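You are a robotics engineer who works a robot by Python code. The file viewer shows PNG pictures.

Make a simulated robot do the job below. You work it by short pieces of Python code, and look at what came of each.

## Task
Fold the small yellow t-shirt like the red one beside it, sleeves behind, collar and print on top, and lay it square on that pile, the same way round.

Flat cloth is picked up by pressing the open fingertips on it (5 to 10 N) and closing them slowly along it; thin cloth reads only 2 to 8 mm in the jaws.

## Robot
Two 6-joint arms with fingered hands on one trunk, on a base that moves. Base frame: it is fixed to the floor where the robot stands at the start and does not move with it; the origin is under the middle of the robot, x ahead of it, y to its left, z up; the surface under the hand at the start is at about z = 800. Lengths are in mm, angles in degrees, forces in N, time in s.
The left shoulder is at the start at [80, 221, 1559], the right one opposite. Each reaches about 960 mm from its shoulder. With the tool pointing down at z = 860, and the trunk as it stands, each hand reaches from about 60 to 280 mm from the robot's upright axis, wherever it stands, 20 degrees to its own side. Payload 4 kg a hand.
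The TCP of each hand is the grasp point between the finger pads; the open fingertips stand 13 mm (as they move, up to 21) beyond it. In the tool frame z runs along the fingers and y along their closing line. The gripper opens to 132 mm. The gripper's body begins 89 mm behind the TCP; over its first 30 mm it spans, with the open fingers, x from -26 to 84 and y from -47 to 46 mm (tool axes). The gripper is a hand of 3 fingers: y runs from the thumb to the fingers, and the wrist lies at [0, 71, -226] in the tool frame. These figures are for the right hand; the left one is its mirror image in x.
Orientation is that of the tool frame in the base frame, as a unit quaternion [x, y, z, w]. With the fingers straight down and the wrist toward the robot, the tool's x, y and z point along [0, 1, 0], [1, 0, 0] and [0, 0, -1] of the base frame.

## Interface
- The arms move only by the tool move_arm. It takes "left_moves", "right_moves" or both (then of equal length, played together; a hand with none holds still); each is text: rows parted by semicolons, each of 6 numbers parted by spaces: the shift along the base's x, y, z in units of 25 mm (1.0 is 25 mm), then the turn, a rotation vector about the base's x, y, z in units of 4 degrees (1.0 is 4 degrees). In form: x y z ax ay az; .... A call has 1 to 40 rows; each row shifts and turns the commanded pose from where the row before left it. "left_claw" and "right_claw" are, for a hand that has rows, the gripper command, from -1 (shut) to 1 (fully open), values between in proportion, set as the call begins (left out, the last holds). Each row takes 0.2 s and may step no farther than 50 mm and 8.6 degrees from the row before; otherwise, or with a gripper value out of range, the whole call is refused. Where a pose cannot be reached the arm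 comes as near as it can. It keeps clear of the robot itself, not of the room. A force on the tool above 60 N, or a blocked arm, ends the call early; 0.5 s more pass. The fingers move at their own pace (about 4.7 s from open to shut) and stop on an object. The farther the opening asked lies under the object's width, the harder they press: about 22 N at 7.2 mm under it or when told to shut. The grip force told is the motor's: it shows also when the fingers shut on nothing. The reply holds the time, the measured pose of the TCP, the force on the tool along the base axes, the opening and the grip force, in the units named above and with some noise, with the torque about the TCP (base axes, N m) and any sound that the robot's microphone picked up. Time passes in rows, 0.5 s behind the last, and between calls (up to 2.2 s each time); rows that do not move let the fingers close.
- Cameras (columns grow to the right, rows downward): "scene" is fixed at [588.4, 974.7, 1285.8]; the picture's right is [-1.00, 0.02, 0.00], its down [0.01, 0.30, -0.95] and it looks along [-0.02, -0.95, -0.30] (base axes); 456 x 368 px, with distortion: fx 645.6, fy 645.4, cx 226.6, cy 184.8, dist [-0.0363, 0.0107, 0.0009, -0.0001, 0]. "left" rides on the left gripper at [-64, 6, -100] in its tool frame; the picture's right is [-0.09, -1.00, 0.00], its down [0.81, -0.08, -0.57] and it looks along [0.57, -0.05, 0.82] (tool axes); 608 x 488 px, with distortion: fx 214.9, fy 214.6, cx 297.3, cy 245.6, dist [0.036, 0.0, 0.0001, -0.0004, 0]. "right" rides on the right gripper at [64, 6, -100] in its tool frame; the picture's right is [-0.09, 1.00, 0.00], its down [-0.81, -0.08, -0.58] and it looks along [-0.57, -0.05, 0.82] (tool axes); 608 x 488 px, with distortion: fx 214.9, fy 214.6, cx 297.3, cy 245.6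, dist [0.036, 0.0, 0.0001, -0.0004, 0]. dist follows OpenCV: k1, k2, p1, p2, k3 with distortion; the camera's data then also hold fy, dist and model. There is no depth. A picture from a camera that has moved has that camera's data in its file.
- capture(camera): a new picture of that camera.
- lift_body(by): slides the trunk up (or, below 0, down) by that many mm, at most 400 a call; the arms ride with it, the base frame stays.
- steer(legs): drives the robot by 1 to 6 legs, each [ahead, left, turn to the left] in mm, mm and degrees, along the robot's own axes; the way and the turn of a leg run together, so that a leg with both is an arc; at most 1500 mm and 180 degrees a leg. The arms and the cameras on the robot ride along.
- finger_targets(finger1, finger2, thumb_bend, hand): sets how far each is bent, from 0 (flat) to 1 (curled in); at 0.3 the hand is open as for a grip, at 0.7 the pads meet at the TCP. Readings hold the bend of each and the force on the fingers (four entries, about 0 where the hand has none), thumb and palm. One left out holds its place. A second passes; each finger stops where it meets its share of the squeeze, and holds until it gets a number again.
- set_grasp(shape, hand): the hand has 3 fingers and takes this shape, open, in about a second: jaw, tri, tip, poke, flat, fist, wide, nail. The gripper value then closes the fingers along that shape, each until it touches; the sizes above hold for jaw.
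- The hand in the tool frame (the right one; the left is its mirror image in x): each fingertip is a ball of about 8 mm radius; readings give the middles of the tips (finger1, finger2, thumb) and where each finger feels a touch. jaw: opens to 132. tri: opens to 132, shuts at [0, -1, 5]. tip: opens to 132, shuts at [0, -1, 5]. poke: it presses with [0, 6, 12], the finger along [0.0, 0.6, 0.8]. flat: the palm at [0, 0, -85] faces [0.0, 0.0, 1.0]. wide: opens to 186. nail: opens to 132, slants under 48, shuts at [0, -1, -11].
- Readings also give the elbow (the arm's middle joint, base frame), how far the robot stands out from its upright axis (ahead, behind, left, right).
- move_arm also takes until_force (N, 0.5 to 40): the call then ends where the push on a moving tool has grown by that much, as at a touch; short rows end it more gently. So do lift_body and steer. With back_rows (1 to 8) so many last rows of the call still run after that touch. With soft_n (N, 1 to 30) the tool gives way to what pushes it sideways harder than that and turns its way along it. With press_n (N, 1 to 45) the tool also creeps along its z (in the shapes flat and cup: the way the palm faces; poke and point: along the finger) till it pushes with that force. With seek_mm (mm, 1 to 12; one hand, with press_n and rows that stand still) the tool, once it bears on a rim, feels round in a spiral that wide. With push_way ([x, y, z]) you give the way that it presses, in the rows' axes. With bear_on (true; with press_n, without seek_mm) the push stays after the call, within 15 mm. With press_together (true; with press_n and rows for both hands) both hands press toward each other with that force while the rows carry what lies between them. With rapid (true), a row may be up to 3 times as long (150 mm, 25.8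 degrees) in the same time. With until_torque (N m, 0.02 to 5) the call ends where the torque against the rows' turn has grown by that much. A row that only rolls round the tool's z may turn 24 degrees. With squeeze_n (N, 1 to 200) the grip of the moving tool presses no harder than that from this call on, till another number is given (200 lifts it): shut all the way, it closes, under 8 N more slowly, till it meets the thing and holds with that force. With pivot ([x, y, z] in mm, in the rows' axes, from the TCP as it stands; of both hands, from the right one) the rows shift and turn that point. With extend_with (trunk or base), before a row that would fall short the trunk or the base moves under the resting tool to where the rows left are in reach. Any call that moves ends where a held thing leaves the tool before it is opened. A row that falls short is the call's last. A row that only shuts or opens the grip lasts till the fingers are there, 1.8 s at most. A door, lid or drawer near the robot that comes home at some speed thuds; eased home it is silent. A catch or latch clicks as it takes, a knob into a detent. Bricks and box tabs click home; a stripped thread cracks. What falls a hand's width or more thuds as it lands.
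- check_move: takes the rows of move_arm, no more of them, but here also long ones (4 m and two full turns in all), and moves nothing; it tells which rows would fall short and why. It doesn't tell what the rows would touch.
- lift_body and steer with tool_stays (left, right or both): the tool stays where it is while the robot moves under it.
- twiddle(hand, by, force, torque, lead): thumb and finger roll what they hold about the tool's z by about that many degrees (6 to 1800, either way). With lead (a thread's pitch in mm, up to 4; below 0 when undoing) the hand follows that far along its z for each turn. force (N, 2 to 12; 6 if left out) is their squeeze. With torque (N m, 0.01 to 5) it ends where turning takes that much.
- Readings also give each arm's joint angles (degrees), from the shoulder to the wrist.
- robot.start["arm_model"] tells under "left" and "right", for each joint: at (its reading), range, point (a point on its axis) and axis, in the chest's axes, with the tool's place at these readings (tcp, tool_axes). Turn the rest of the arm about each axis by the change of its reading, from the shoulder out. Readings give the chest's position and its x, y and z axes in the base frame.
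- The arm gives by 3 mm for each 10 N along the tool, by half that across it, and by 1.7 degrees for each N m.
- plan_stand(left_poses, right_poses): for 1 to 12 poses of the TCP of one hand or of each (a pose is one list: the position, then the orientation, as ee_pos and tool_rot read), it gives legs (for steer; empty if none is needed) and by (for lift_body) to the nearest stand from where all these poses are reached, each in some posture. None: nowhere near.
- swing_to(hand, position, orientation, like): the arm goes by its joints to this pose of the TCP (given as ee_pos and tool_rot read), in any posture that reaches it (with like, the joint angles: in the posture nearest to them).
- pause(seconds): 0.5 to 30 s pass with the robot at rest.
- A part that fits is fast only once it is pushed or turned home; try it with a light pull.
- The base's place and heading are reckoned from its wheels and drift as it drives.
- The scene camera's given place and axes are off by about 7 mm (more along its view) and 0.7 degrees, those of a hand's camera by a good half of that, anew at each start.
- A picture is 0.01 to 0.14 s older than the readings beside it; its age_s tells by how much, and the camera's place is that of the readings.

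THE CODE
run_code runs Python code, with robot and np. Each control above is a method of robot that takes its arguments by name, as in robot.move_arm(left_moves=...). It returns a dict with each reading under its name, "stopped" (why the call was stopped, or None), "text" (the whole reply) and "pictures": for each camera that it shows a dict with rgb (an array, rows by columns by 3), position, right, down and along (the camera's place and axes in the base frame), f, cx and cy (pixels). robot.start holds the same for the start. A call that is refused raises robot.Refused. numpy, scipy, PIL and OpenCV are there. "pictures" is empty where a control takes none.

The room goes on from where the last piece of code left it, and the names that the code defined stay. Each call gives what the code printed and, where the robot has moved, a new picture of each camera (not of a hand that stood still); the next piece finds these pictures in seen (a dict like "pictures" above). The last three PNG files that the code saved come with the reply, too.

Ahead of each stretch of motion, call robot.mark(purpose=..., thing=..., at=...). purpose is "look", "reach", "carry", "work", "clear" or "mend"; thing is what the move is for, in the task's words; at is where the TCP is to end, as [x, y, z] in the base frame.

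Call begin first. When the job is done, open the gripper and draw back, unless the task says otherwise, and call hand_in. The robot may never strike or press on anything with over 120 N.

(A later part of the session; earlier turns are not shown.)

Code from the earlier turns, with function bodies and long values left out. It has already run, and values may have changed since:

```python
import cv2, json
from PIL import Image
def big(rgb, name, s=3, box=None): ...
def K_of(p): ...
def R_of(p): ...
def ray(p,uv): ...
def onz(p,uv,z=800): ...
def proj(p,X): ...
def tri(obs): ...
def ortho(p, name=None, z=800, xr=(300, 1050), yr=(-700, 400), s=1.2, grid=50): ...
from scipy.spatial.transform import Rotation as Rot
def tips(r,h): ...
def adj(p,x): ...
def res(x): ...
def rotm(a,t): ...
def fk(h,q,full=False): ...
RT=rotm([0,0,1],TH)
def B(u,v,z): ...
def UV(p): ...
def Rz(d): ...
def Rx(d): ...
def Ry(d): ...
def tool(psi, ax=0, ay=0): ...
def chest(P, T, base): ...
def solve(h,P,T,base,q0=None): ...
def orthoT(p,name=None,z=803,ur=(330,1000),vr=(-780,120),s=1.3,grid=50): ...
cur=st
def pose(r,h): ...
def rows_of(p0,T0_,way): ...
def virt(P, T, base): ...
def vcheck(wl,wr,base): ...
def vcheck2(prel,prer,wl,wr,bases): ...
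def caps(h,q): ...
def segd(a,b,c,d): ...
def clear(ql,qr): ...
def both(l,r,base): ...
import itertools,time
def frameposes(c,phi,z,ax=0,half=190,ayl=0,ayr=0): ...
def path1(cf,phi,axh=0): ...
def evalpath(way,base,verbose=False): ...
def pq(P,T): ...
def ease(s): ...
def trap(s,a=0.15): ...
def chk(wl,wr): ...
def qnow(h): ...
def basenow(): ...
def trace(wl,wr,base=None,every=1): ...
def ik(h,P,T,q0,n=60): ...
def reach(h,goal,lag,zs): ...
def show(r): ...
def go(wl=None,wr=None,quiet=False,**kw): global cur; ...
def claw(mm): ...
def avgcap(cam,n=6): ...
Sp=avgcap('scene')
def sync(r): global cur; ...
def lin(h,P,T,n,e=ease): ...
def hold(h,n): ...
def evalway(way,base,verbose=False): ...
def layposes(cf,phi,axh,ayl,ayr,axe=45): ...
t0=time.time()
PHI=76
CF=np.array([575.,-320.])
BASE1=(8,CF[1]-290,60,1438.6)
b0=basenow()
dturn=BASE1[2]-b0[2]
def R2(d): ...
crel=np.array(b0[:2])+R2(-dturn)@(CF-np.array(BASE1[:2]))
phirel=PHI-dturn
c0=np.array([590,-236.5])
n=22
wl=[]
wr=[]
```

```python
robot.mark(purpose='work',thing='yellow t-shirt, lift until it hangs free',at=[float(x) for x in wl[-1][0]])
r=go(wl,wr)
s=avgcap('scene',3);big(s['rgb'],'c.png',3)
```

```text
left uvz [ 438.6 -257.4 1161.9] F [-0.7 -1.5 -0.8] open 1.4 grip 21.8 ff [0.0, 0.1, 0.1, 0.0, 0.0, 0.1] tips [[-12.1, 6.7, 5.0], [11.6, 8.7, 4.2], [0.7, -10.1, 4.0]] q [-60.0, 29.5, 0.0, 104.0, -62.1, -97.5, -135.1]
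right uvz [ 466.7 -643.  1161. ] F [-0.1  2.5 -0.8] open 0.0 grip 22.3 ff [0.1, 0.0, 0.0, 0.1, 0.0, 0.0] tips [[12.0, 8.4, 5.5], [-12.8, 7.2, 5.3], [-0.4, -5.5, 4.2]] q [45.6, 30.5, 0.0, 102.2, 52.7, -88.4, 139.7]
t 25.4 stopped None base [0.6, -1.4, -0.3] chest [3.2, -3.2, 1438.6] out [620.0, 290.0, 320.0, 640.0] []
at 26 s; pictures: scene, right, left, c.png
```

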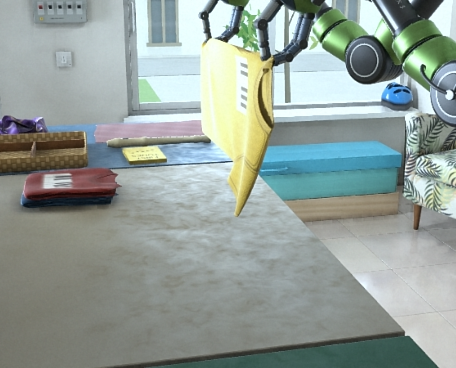

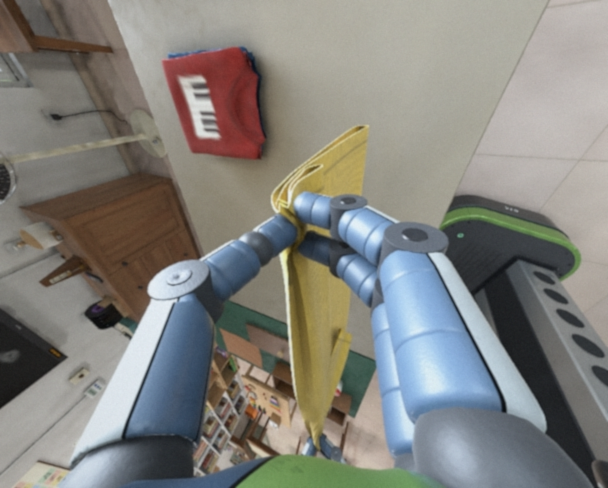

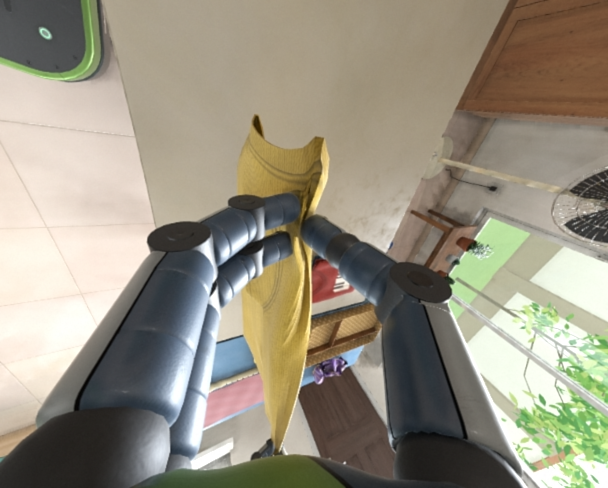

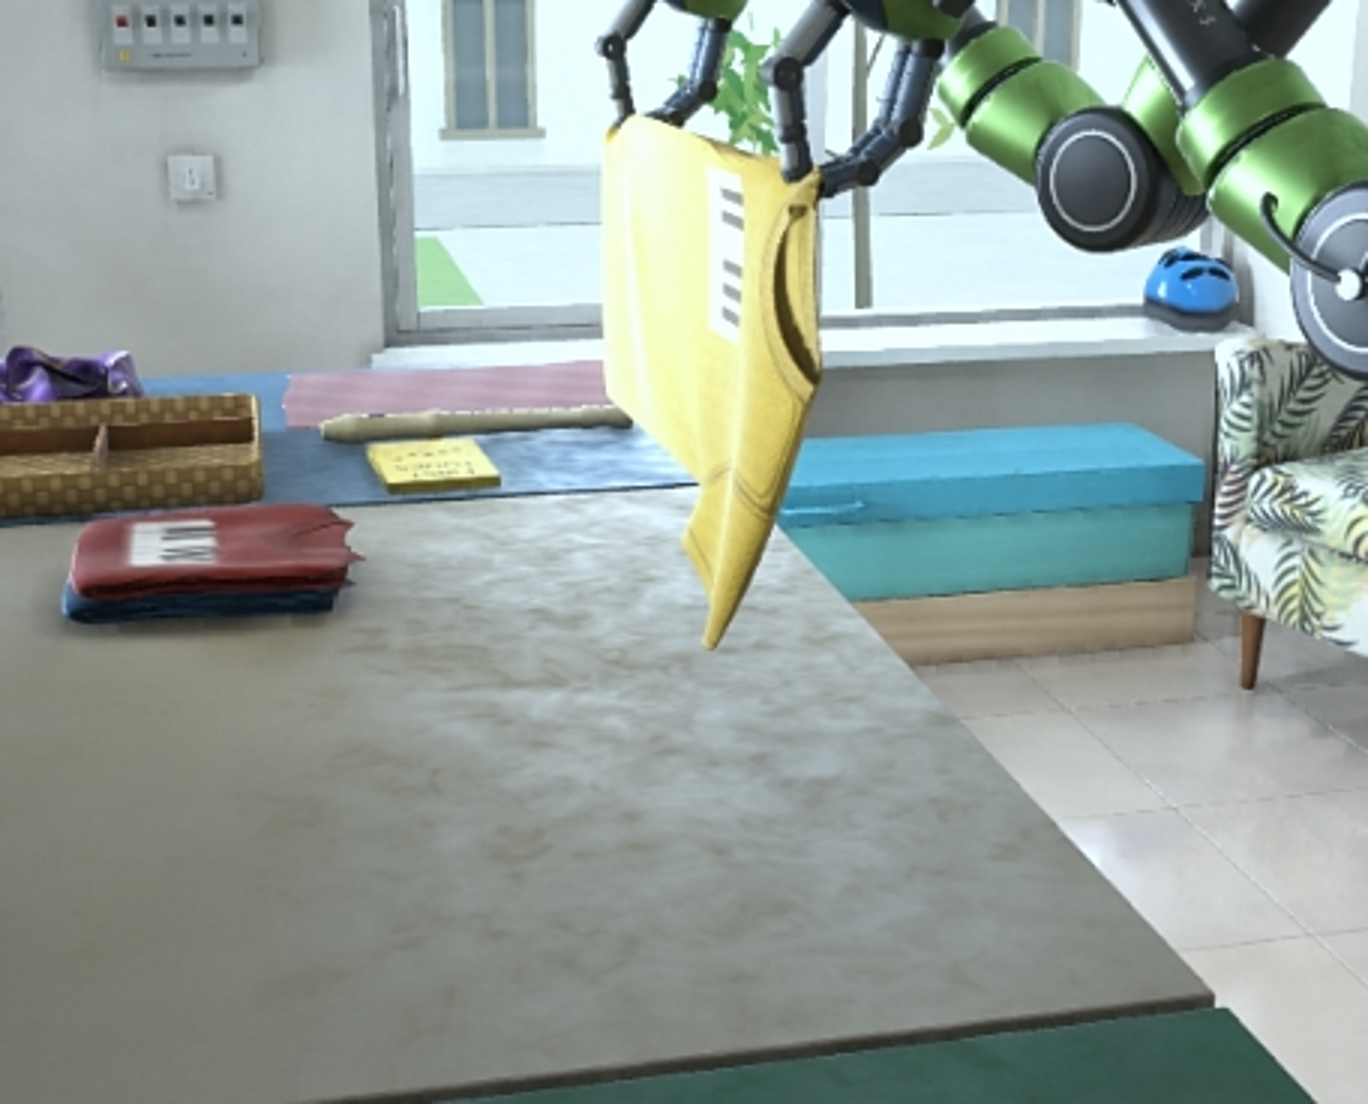

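```python
PL=avgcap('left',4);PR=avgcap('right',4);PRpile=PR
ims=[]
for z in (200,280):
    a=ortho(PL,None,z=z,xr=(-450,450),yr=(-450,450),s=0.7);b=ortho(PR,None,z=z,xr=(-450,450),yr=(-450,450),s=0.7)
    ims.append(np.hstack([a,b]))
Image.fromarray(np.vstack(ims)).save('a.png')
a=orthoT(PR,None,z=835,ur=(640,960),vr=(-800,-520),s=2.3);b=orthoT(Sp,None,z=835,ur=(640,960),vr=(-800,-520),s=2.3)
Image.fromarray(np.hstack([a,b])).save('b.png')
big(PR['rgb'],'c.png',7,(145,30,290,175))
```

```text
at 26 s; pictures: a.png, b.png, c.png
```

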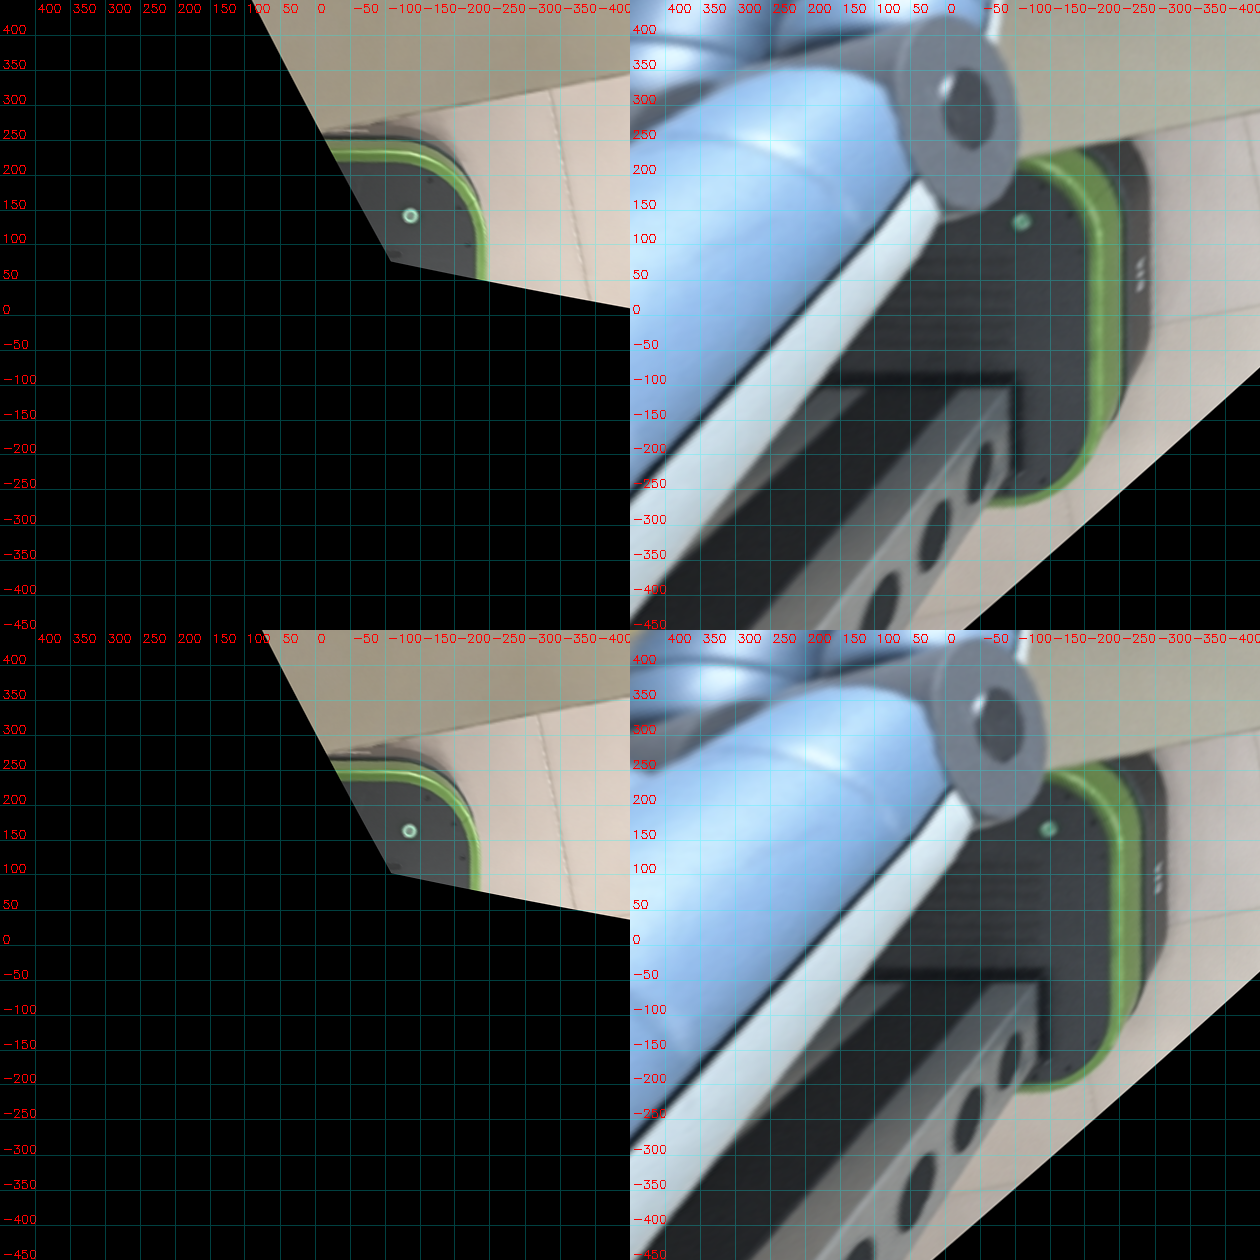

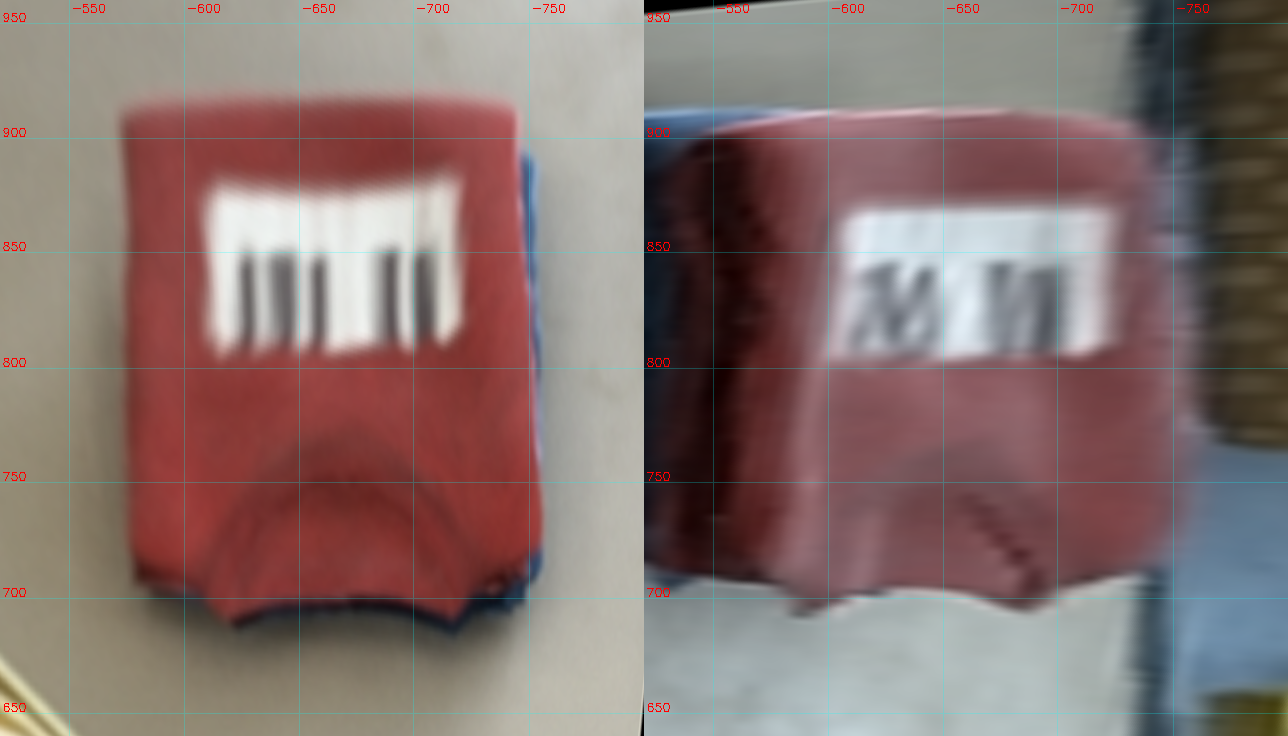

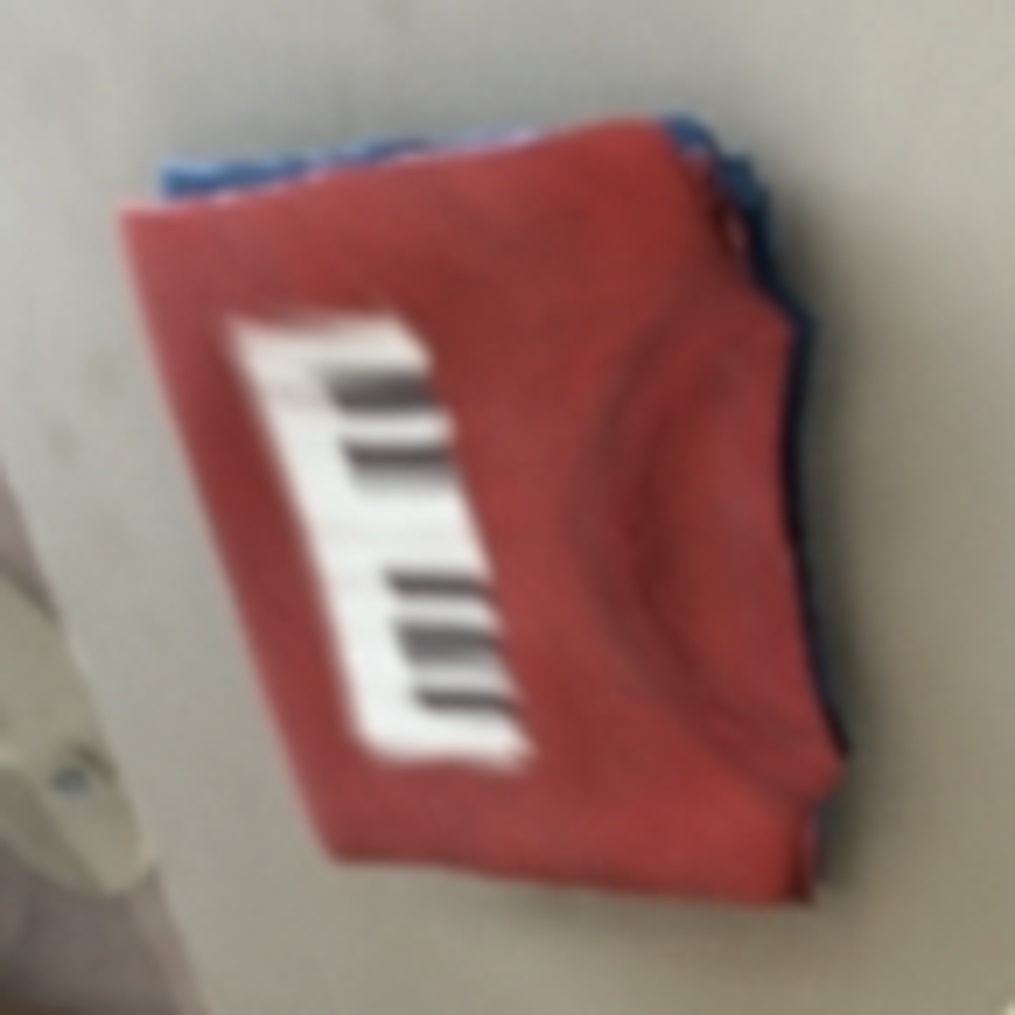

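```python
def arcleg(target):
    b=basenow();d=R2(-b[2])@(np.array(target[:2])-np.array(b[:2]));th=np.radians(target[2]-b[2])
    if abs(th)<1e-3: return [float(d[0]),float(d[1]),0.]
    M=np.array([[np.sin(th),-(1-np.cos(th))],[1-np.cos(th),np.sin(th)]])/th
    a=np.linalg.solve(M,d);return [float(a[0]),float(a[1]),float(np.degrees(th))]
BASE1=(-15,-610,60,1438.6)
evalway(layposes(CF,PHI,25,0,0),BASE1,True)
leg=arcleg(BASE1);print(leg)
robot.mark(purpose='carry',thing='yellow t-shirt, turn it so the collar points like the pile',at=[float(x) for x in B(366,-274,1162)])
r=robot.steer(legs=[leg]);sync(r);show(r);print(basenow())
s=avgcap('scene',3);big(s['rgb'],'c.png',3)
```

```text
[ -60.   32.   98.  -62.  -96. -132.] 0 [ 46.  33.  97.  53. -87. 137.] 0 (90, 'wrist', 'up')
[ -38.   41.   55.  -42.  -67. -119.] 0 [ 28.  58.  22.  44. -49. 116.] 0 (196, 'wrist', 'fore')
[-52.  26.  65. -68. -70. -99.] 0 [ 39.  30.  58.  67. -57. 101.] 0 (128, 'wrist', 'up')
[-64.  31.  30. -90. -79. -62.] 0 [ 49.  30.  31.  97. -66.  61.] 0 (148, 'wrist', 'up')
[-280.4399690844434, -586.8697537023448, 71.8]
left uvz [ 358.4 -266.8 1161.8] F [ 2.3 -1.4  0. ] open 1.3 grip 22.3 ff [0.0, 0.1, 0.0, 0.0, 0.0, 0.1] tips [[-12.1, 6.7, 5.0], [11.6, 8.7, 4.2], [-0.2, -8.9, 3.0]] q [-60.0, 29.4, 0.0, 104.1, -62.1, -97.4, -135.1]
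right uvz [ 733.9 -358.3 1161.5] F [-2.3  0.5 -1.2] open 0.0 grip 22.1 ff [0.0, 0.1, 0.0, 0.0, 0.0, 0.0] tips [[12.0, 8.5, 5.6], [-12.8, 7.2, 5.3], [-0.4, -5.4, 4.2]] q [45.5, 30.5, 0.0, 102.2, 52.7, -88.3, 139.8]
t 29.5 stopped None base [103.8, -599.5, 72.1] chest [104.4, -595.9, 1438.6] out [620.0, 290.0, 320.0, 640.0] [('cut short', 'leg 1')]
(np.float64(-17.804892343467603), np.float64(-608.1592520126924), 60.599999999999994, 1438.6)
at 30 s; pictures: scene, right, left, c.png
```

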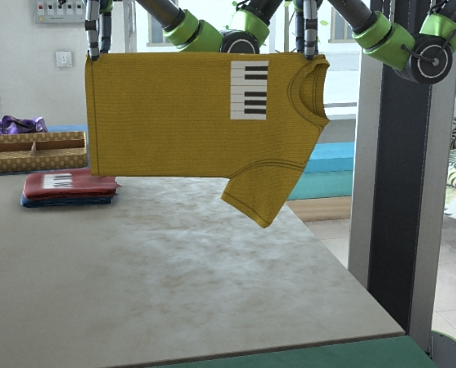

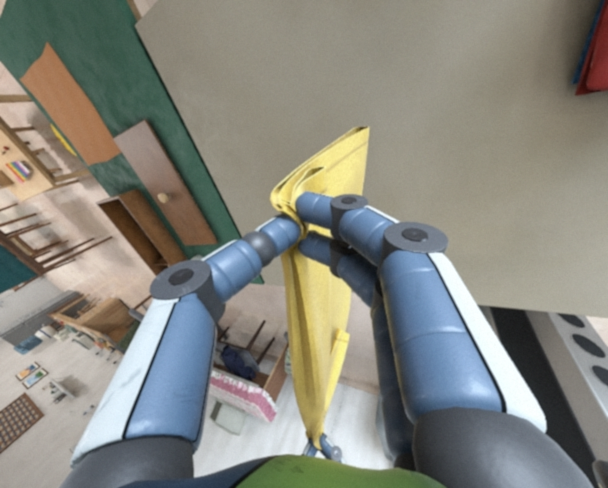

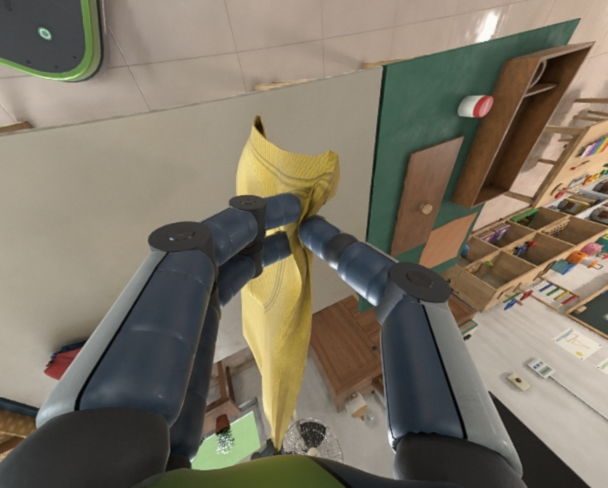

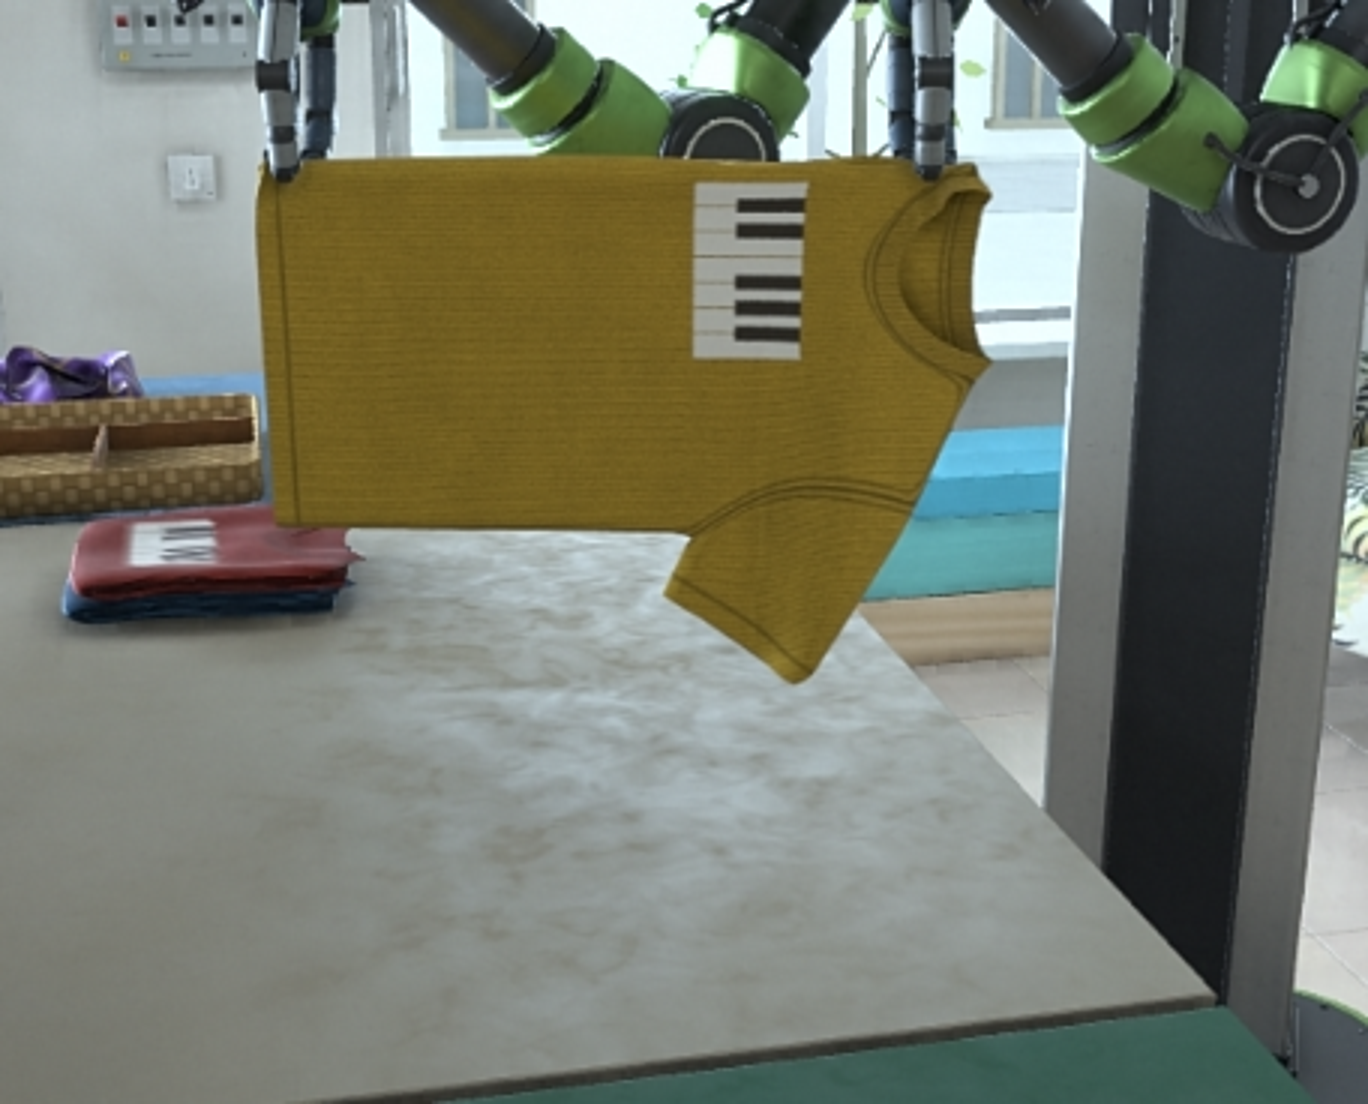

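```python
print(cur['text'][-700:])
PL=avgcap('left',4);PR=avgcap('right',4);Sh=s
orthoT(PL,'a.png',z=30,ur=(-100,500),vr=(-1000,400),s=0.9)
big(PL['rgb'],'b.png',3,(0,40,440,180))
# shirt plane through the two TCPs
pl,_=pose(cur,'left');pr,_=pose(cur,'right');t=(pl-pr);t[2]=0;t/=np.linalg.norm(t);nn=np.array([t[1],-t[0],0])
for h in ('left','right'):
    T=tips(cur,h);print(h,np.round((proj(Sh,T)+.5)*3-.5))
for nme,uv in dict(tip=(797,686),low=(665,594),pit=(688,536),hemc=(275,527),pr_top=(696,183),pr_bot=(693,358),col=(992,361),thL=(932,168),thR=(285,170)).items():
    d=ray(Sh,((uv[0]+.5)/3-.5,(uv[1]+.5)/3-.5));o=Sh['position'];k=((pl+nn*10-o)@nn)/(d@nn);X=o+k*d
    print(nme,round((X-pl)@t),round(X[2]))
```

```text
t: [0.977, -0.016, 0.003, -0.214]
right_contact_force: [-2.3, 0.0, -1.2]
right_torque: [0.16, -0.09, -0.07]
right_opening: 0.0
right_gripper_force: 22.1
right_shape: jaw
right_bend: [0.7, 0.7, 0.7]
right_finger forces: [0.0, 0.1, 0.0, 0.0, 0.0, 0.0]
right_fingertips: [[12.0, 8.5, 5.6], [-12.8, 7.2, 5.3], [-0.4, -5.4, 4.2]]
right_joint angles: [45.5, 30.5, 0.0, 102.2, 52.7, -88.3, 139.8]
right_elbow: [536.0, -490.0, 1135.0]
trunk travel left (down, up): [-691.0, 149.0]
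robot x, y, heading: [103.8, -599.5, 72.1]
stands out: [620.0, 290.0, 320.0, 640.0]
chest position: [104.4, -595.9, 1438.6]
chest axes: [[0.3061, 0.952, -0.0025], [-0.952, 0.3061, 0.0011], [0.0018, 0.002, 1.0]]
cut short: leg 1
left [[959. 179.]
 [919. 178.]
 [942. 167.]]
right [[282. 176.]
 [322. 175.]
 [297. 167.]]
tip -78 830
low -164 892
pit -150 931
hemc -411 934
pr_top -147 1152
pr_bot -148 1046
col 36 1046
thL -6 1162
thR -393 1158
at 30 s; pictures: a.png, b.png
```

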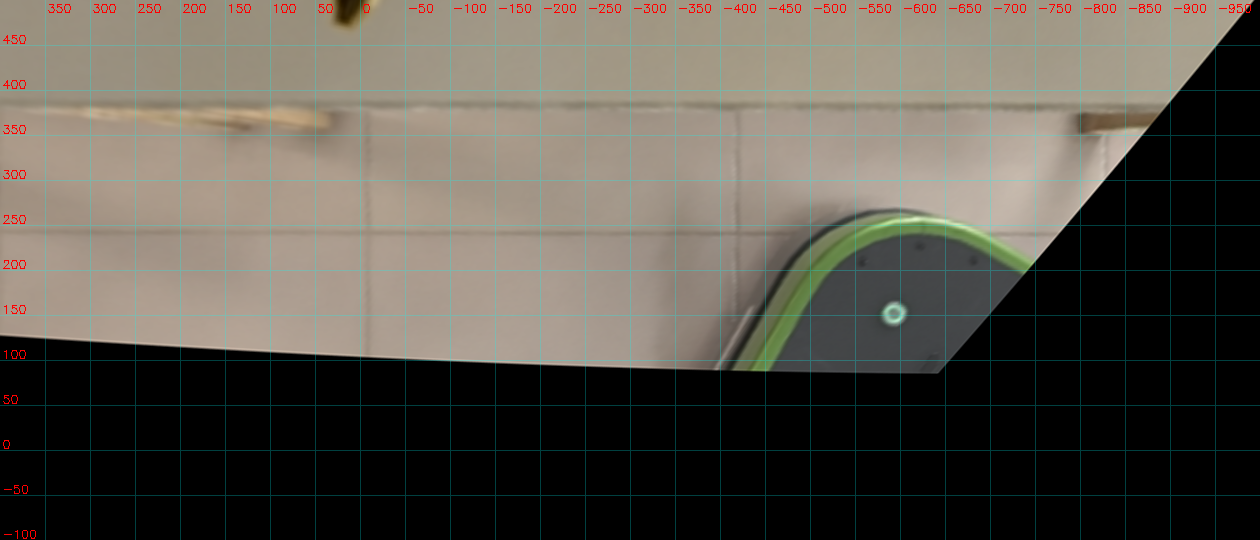

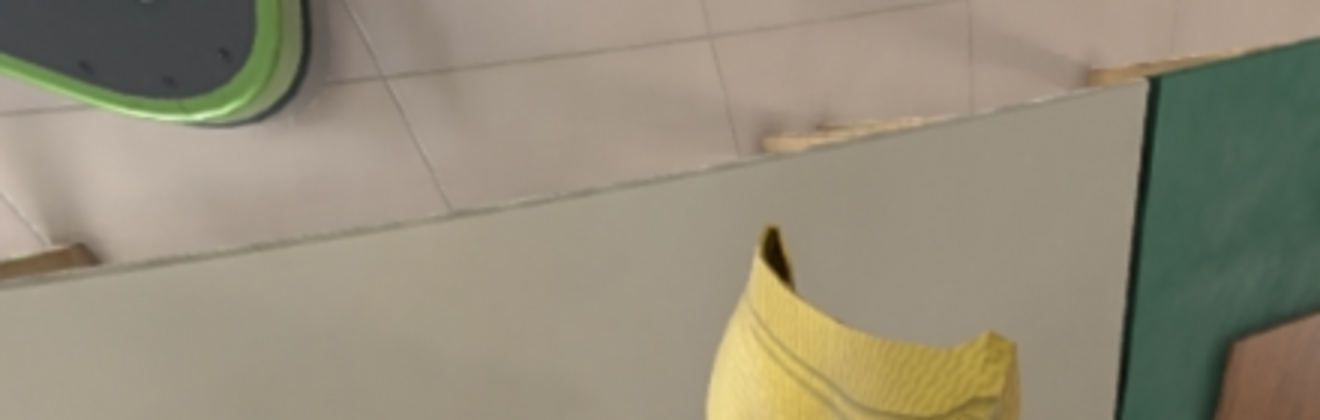

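```python
pl,Tl=pose(cur,'left');pr,Tr=pose(cur,'right')
ul,ur_=UV(pl),UV(pr);C0=(ul[:2]+ur_[:2])/2;d=ul[:2]-ur_[:2];PHI=np.degrees(np.arctan2(-d[0],d[1]));HALF=np.linalg.norm(d)/2
NV=np.array([np.cos(np.radians(PHI)),np.sin(np.radians(PHI))]);TV=np.array([-NV[1],NV[0]])
print(C0,PHI,HALF,[np.degrees(Rot.from_matrix(T@tool(-180+PHI,25).T).as_rotvec()) for T in (Tl,Tr)])
def nth(X):
    w=UV(X);return np.array([(w[:2]-C0)@NV,(w[:2]-C0)@TV,w[2]])
# scene camera in the present odometry frame
S2=dict(Sh);S2['position']=Sh['position']+B(-7,0,0)
X,e=tri([(S2,(265.3,228)),(PL,(257,115))]);print('tip',nth(X),e)
from scipy.interpolate import PchipInterpolator as PC
def sweep(keys,n,e=trap):
    keys=np.array(keys,float);L=np.r_[0,np.cumsum(np.linalg.norm(np.diff(keys[:,:2],axis=0),axis=1))];f=PC(L/L[-1],keys)
    wl=[];wr=[]
    for i in range(1,n+1):
        x,z,ax,tt=f(e(i/n));l,r=frameposes(C0+NV*x+TV*tt,PHI,z,ax,HALF);wl.append(l);wr.append(r)
    return wl,wr
wl,wr=sweep([(0,1161.6,25,0),(18,1136,24,-2),(75,1092,22,-5),(207,958,20,-6)],20)
trace(wl,wr,every=3);print(chk(wl,wr))
```

```text
[ 546.1 -312.6] 76.3053785775739 193.24173979759135 [array([-0.3,  0.4, -0.2]), array([-0.3,  0.1,  0.3])]
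tip [ 65.1 169.7 848.6] [array([27.6,  2.7]), array([-0.9, 34.2])]
0 [ -59.   29.  104.  -62.  -97. -134.] 0 18 [ 45.  30. 102.  52. -87. 139.] 0 28 (94, 'wrist', 'up')
3 [ -56.   28.  100.  -59.  -93. -131.] 0 22 [ 42.  30.  96.  50. -83. 137.] 0 32 (109, 'wrist', 'up')
6 [ -52.   28.   94.  -55.  -88. -129.] 0 27 [ 38.  32.  88.  47. -78. 134.] 0 37 (132, 'wrist', 'up')
9 [ -48.   29.   87.  -52.  -82. -126.] 0 33 [ 35.  34.  79.  46. -71. 131.] 0 41 (148, 'wrist', 'up')
12 [ -44.   30.   79.  -51.  -76. -123.] 0 39 [ 32.  37.  68.  46. -64. 127.] 0 45 (158, 'wrist', 'up')
15 [ -41.   33.   69.  -51.  -69. -119.] 0 46 [ 30.  42.  53.  48. -56. 121.] 0 51 (172, 'wrist', 'up')
18 [ -39.   35.   60.  -52.  -63. -114.] 0 52 [ 28.  48.  36.  54. -48. 112.] 0 34 (192, 'wrist', 'up')
19 [ -39.   36.   59.  -52.  -62. -114.] 0 53 [ 28.  49.  35.  54. -47. 111.] 0 33 (194, 'wrist', 'up')
every row is in reach
at 30 s; pictures: scene
```

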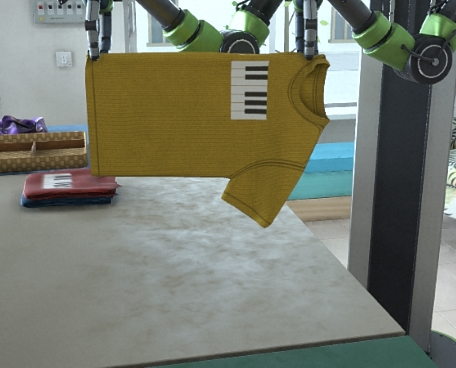

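```python
robot.mark(purpose='work',thing='yellow t-shirt, lay the far sleeve and side face down',at=[float(x) for x in wl[-1][0]])
r=go(wl,wr)
PL=avgcap('left',2);PR=avgcap('right',2);s=avgcap('scene',3)
big(PL['rgb'],'a.png',3,(100,40,480,380));big(PR['rgb'],'b.png',3,(130,40,510,380));big(s['rgb'],'c.png',3.6,(40,100,420,350))
```

```text
left uvz [414.8 -68.5 956.9] F [ 1.6 -1.5 -0.3] open 1.3 grip 22.1 ff [0.0, 0.0, 0.0, 0.0, 0.0, 0.0] tips [[-12.1, 6.7, 5.0], [11.6, 8.7, 4.2], [-0.2, -8.9, 3.0]] q [-38.9, 35.3, 0.0, 59.7, -52.5, -62.8, -114.0]
right uvz [ 790.2 -159.9  956.3] F [-2.4  0.6 -0.4] open 0.0 grip 22.6 ff [0.1, 0.0, 0.1, 0.1, 0.0, 0.1] tips [[12.0, 8.5, 5.6], [-12.8, 7.2, 5.3], [0.0, -4.7, 2.6]] q [28.2, 47.7, 0.0, 37.4, 53.4, -48.2, 112.3]
t 34.8 stopped None base [103.9, -599.5, 72.1] chest [106.0, -595.0, 1438.6] out [830.0, 290.0, 320.0, 590.0] []
at 35 s; pictures: scene, right, left, a.png, b.png, c.png
```

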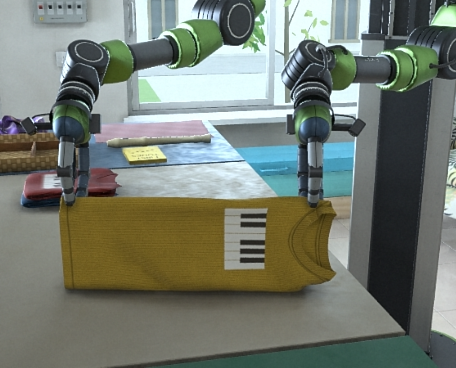

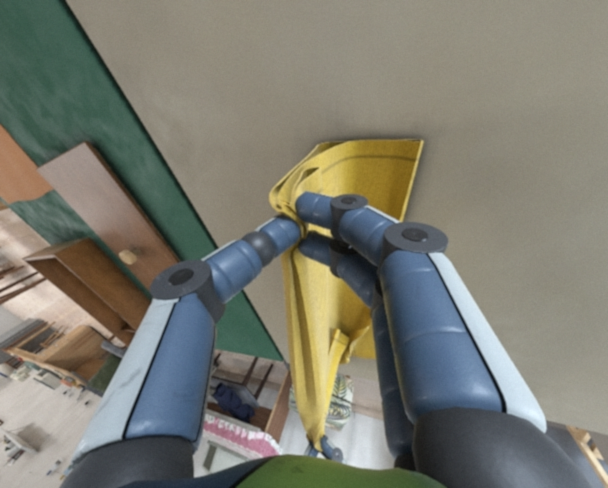

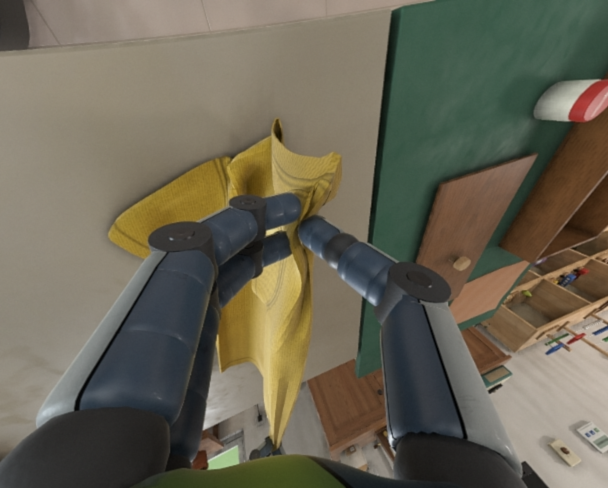

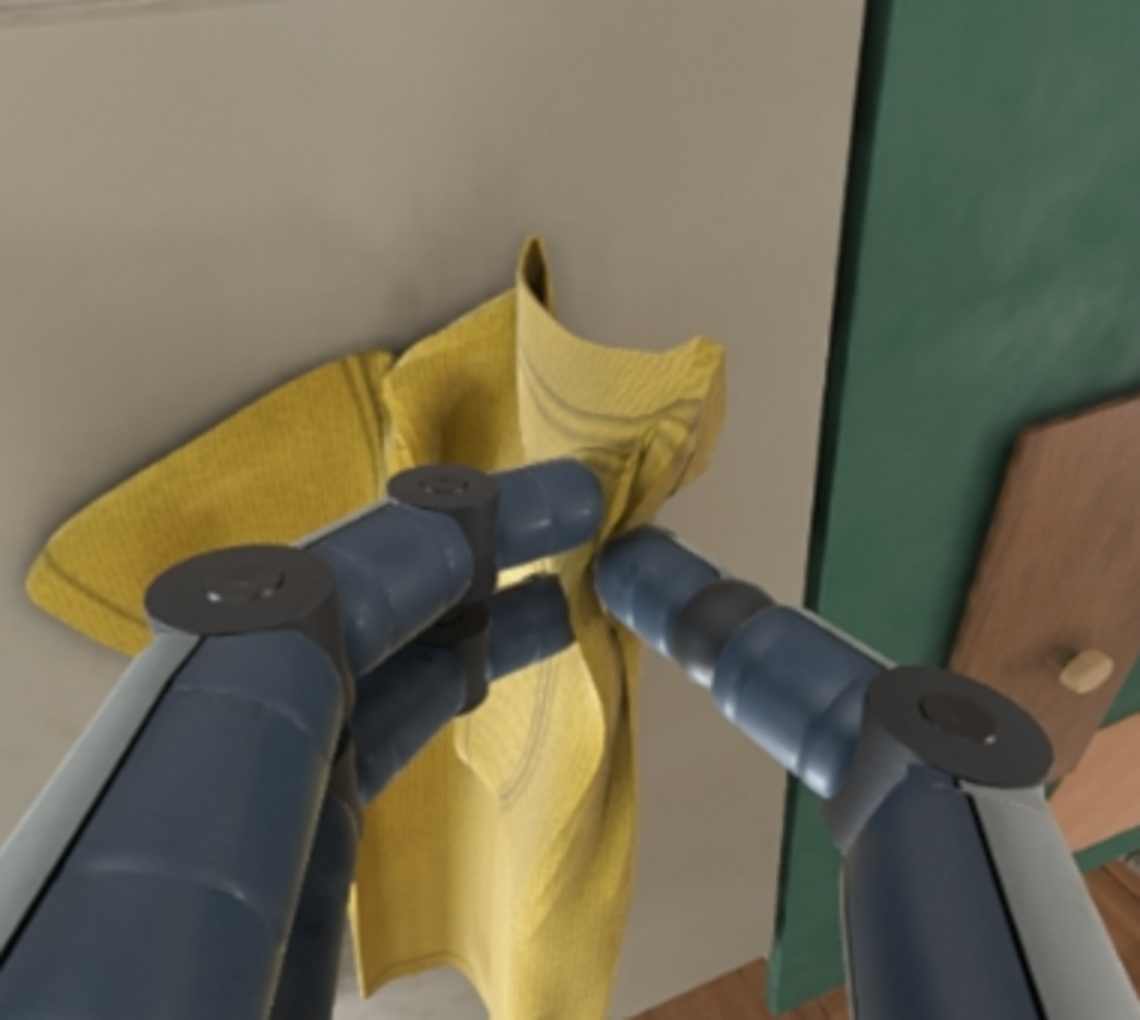

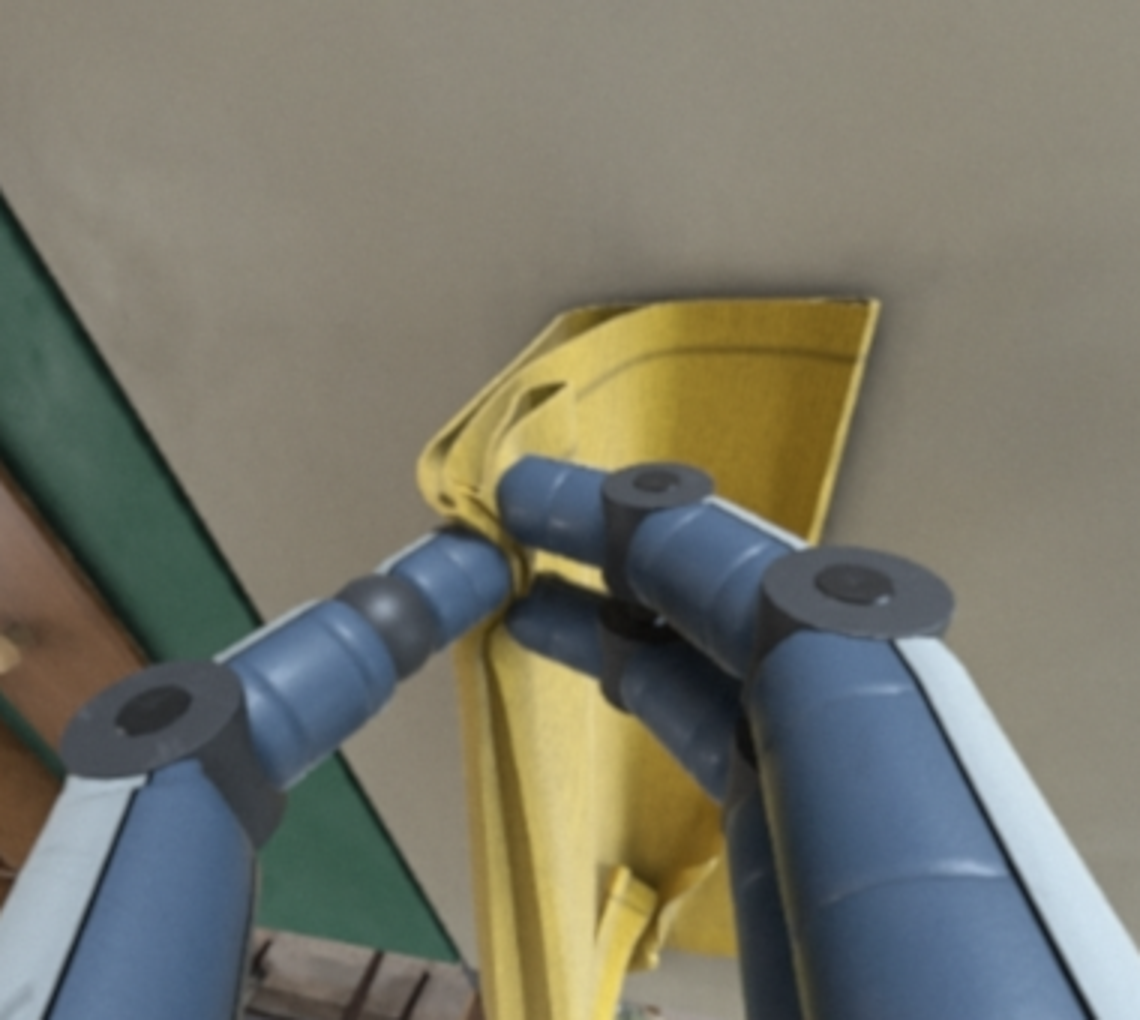

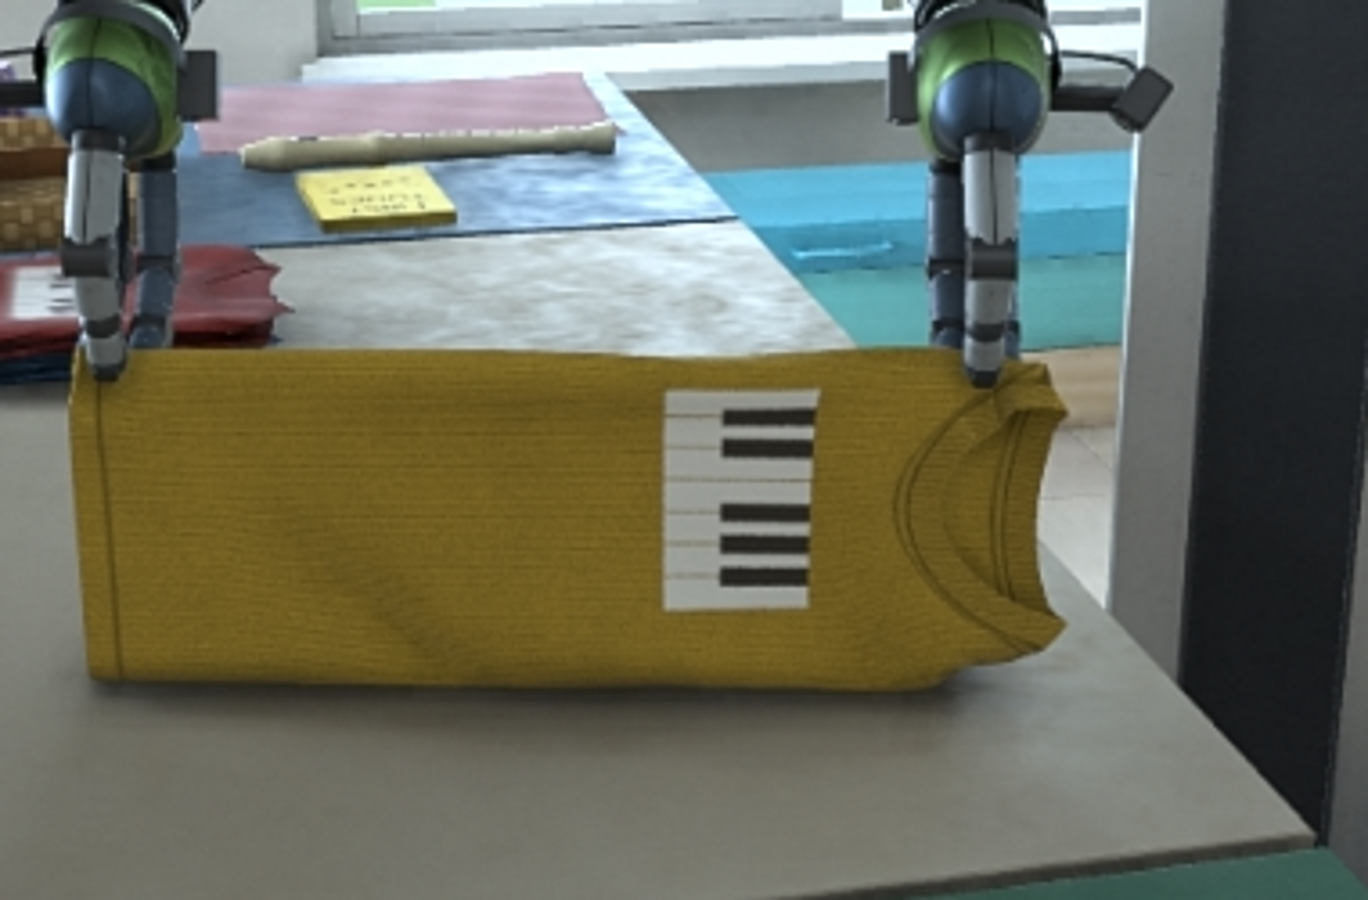

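```python
def orthoN(p,z=803,xr=(-40,300),tr=(-260,290),s=2.0,grid=25):
    # up = +n, left = +t
    H=int((xr[1]-xr[0])*s);Wd=int((tr[1]-tr[0])*s)
    Tt,Xx=np.meshgrid(tr[1]-np.arange(Wd)/s,xr[1]-np.arange(H)/s)
    uvw=C0[None]+Xx.ravel()[:,None]*NV+Tt.ravel()[:,None]*TV
    X=np.c_[uvw,np.full(len(uvw),z)]@RT.T
    uv=proj(p,X).astype(np.float32)
    im=cv2.remap(np.ascontiguousarray(p['rgb']),uv[:,0].reshape(H,Wd),uv[:,1].reshape(H,Wd),cv2.INTER_CUBIC);ov=im.copy()
    for x in range(int(np.ceil(xr[0]/grid))*grid,xr[1],grid):
        r=int((xr[1]-x)*s);cv2.line(ov,(0,r),(Wd,r),(0,255,255),1)
        for o in (im,ov):cv2.putText(o,str(x),(2,r-2),0,0.4,(255,0,0),1)
    for y in range(int(np.ceil(tr[0]/grid))*grid,tr[1],grid):
        c=int((tr[1]-y)*s);cv2.line(ov,(c,0),(c,H),(0,255,255),1)
        for o in (im,ov):cv2.putText(o,str(y),(c+2,12),0,0.35,(255,0,0),1)
    return cv2.addWeighted(im,0.8,ov,0.2,0)
Image.fromarray(orthoN(PL)).save('a.png');Image.fromarray(orthoN(PR)).save('b.png')
print('tip',nth(onz(PL,(109,235),804)),'hemcorner',nth(onz(PR,(423,140),804)),nth(onz(PL,(222,372),804)))
print(tri([(PR,(423,140)),(PL,(222,372))]), nth(tri([(PR,(423,140)),(PL,(222,372))])[0]))
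for h in ('left','right'):print(nth(pose(cur,h)[0]))
```

```text
tip [ 61.1 108.2 804. ] hemcorner [ 137.  -219.2  804. ] [ 137.8 -241.2  804. ]
(array([823.7, -67.3, 814. ]), [array([-0.5, -0. ]), array([-0.2,  0.1])]) [ 138.6 -221.1  814. ]
[206.1 185.4 956.9]
[ 206.  -201.   956.3]
at 35 s; pictures: a.png, b.png
```

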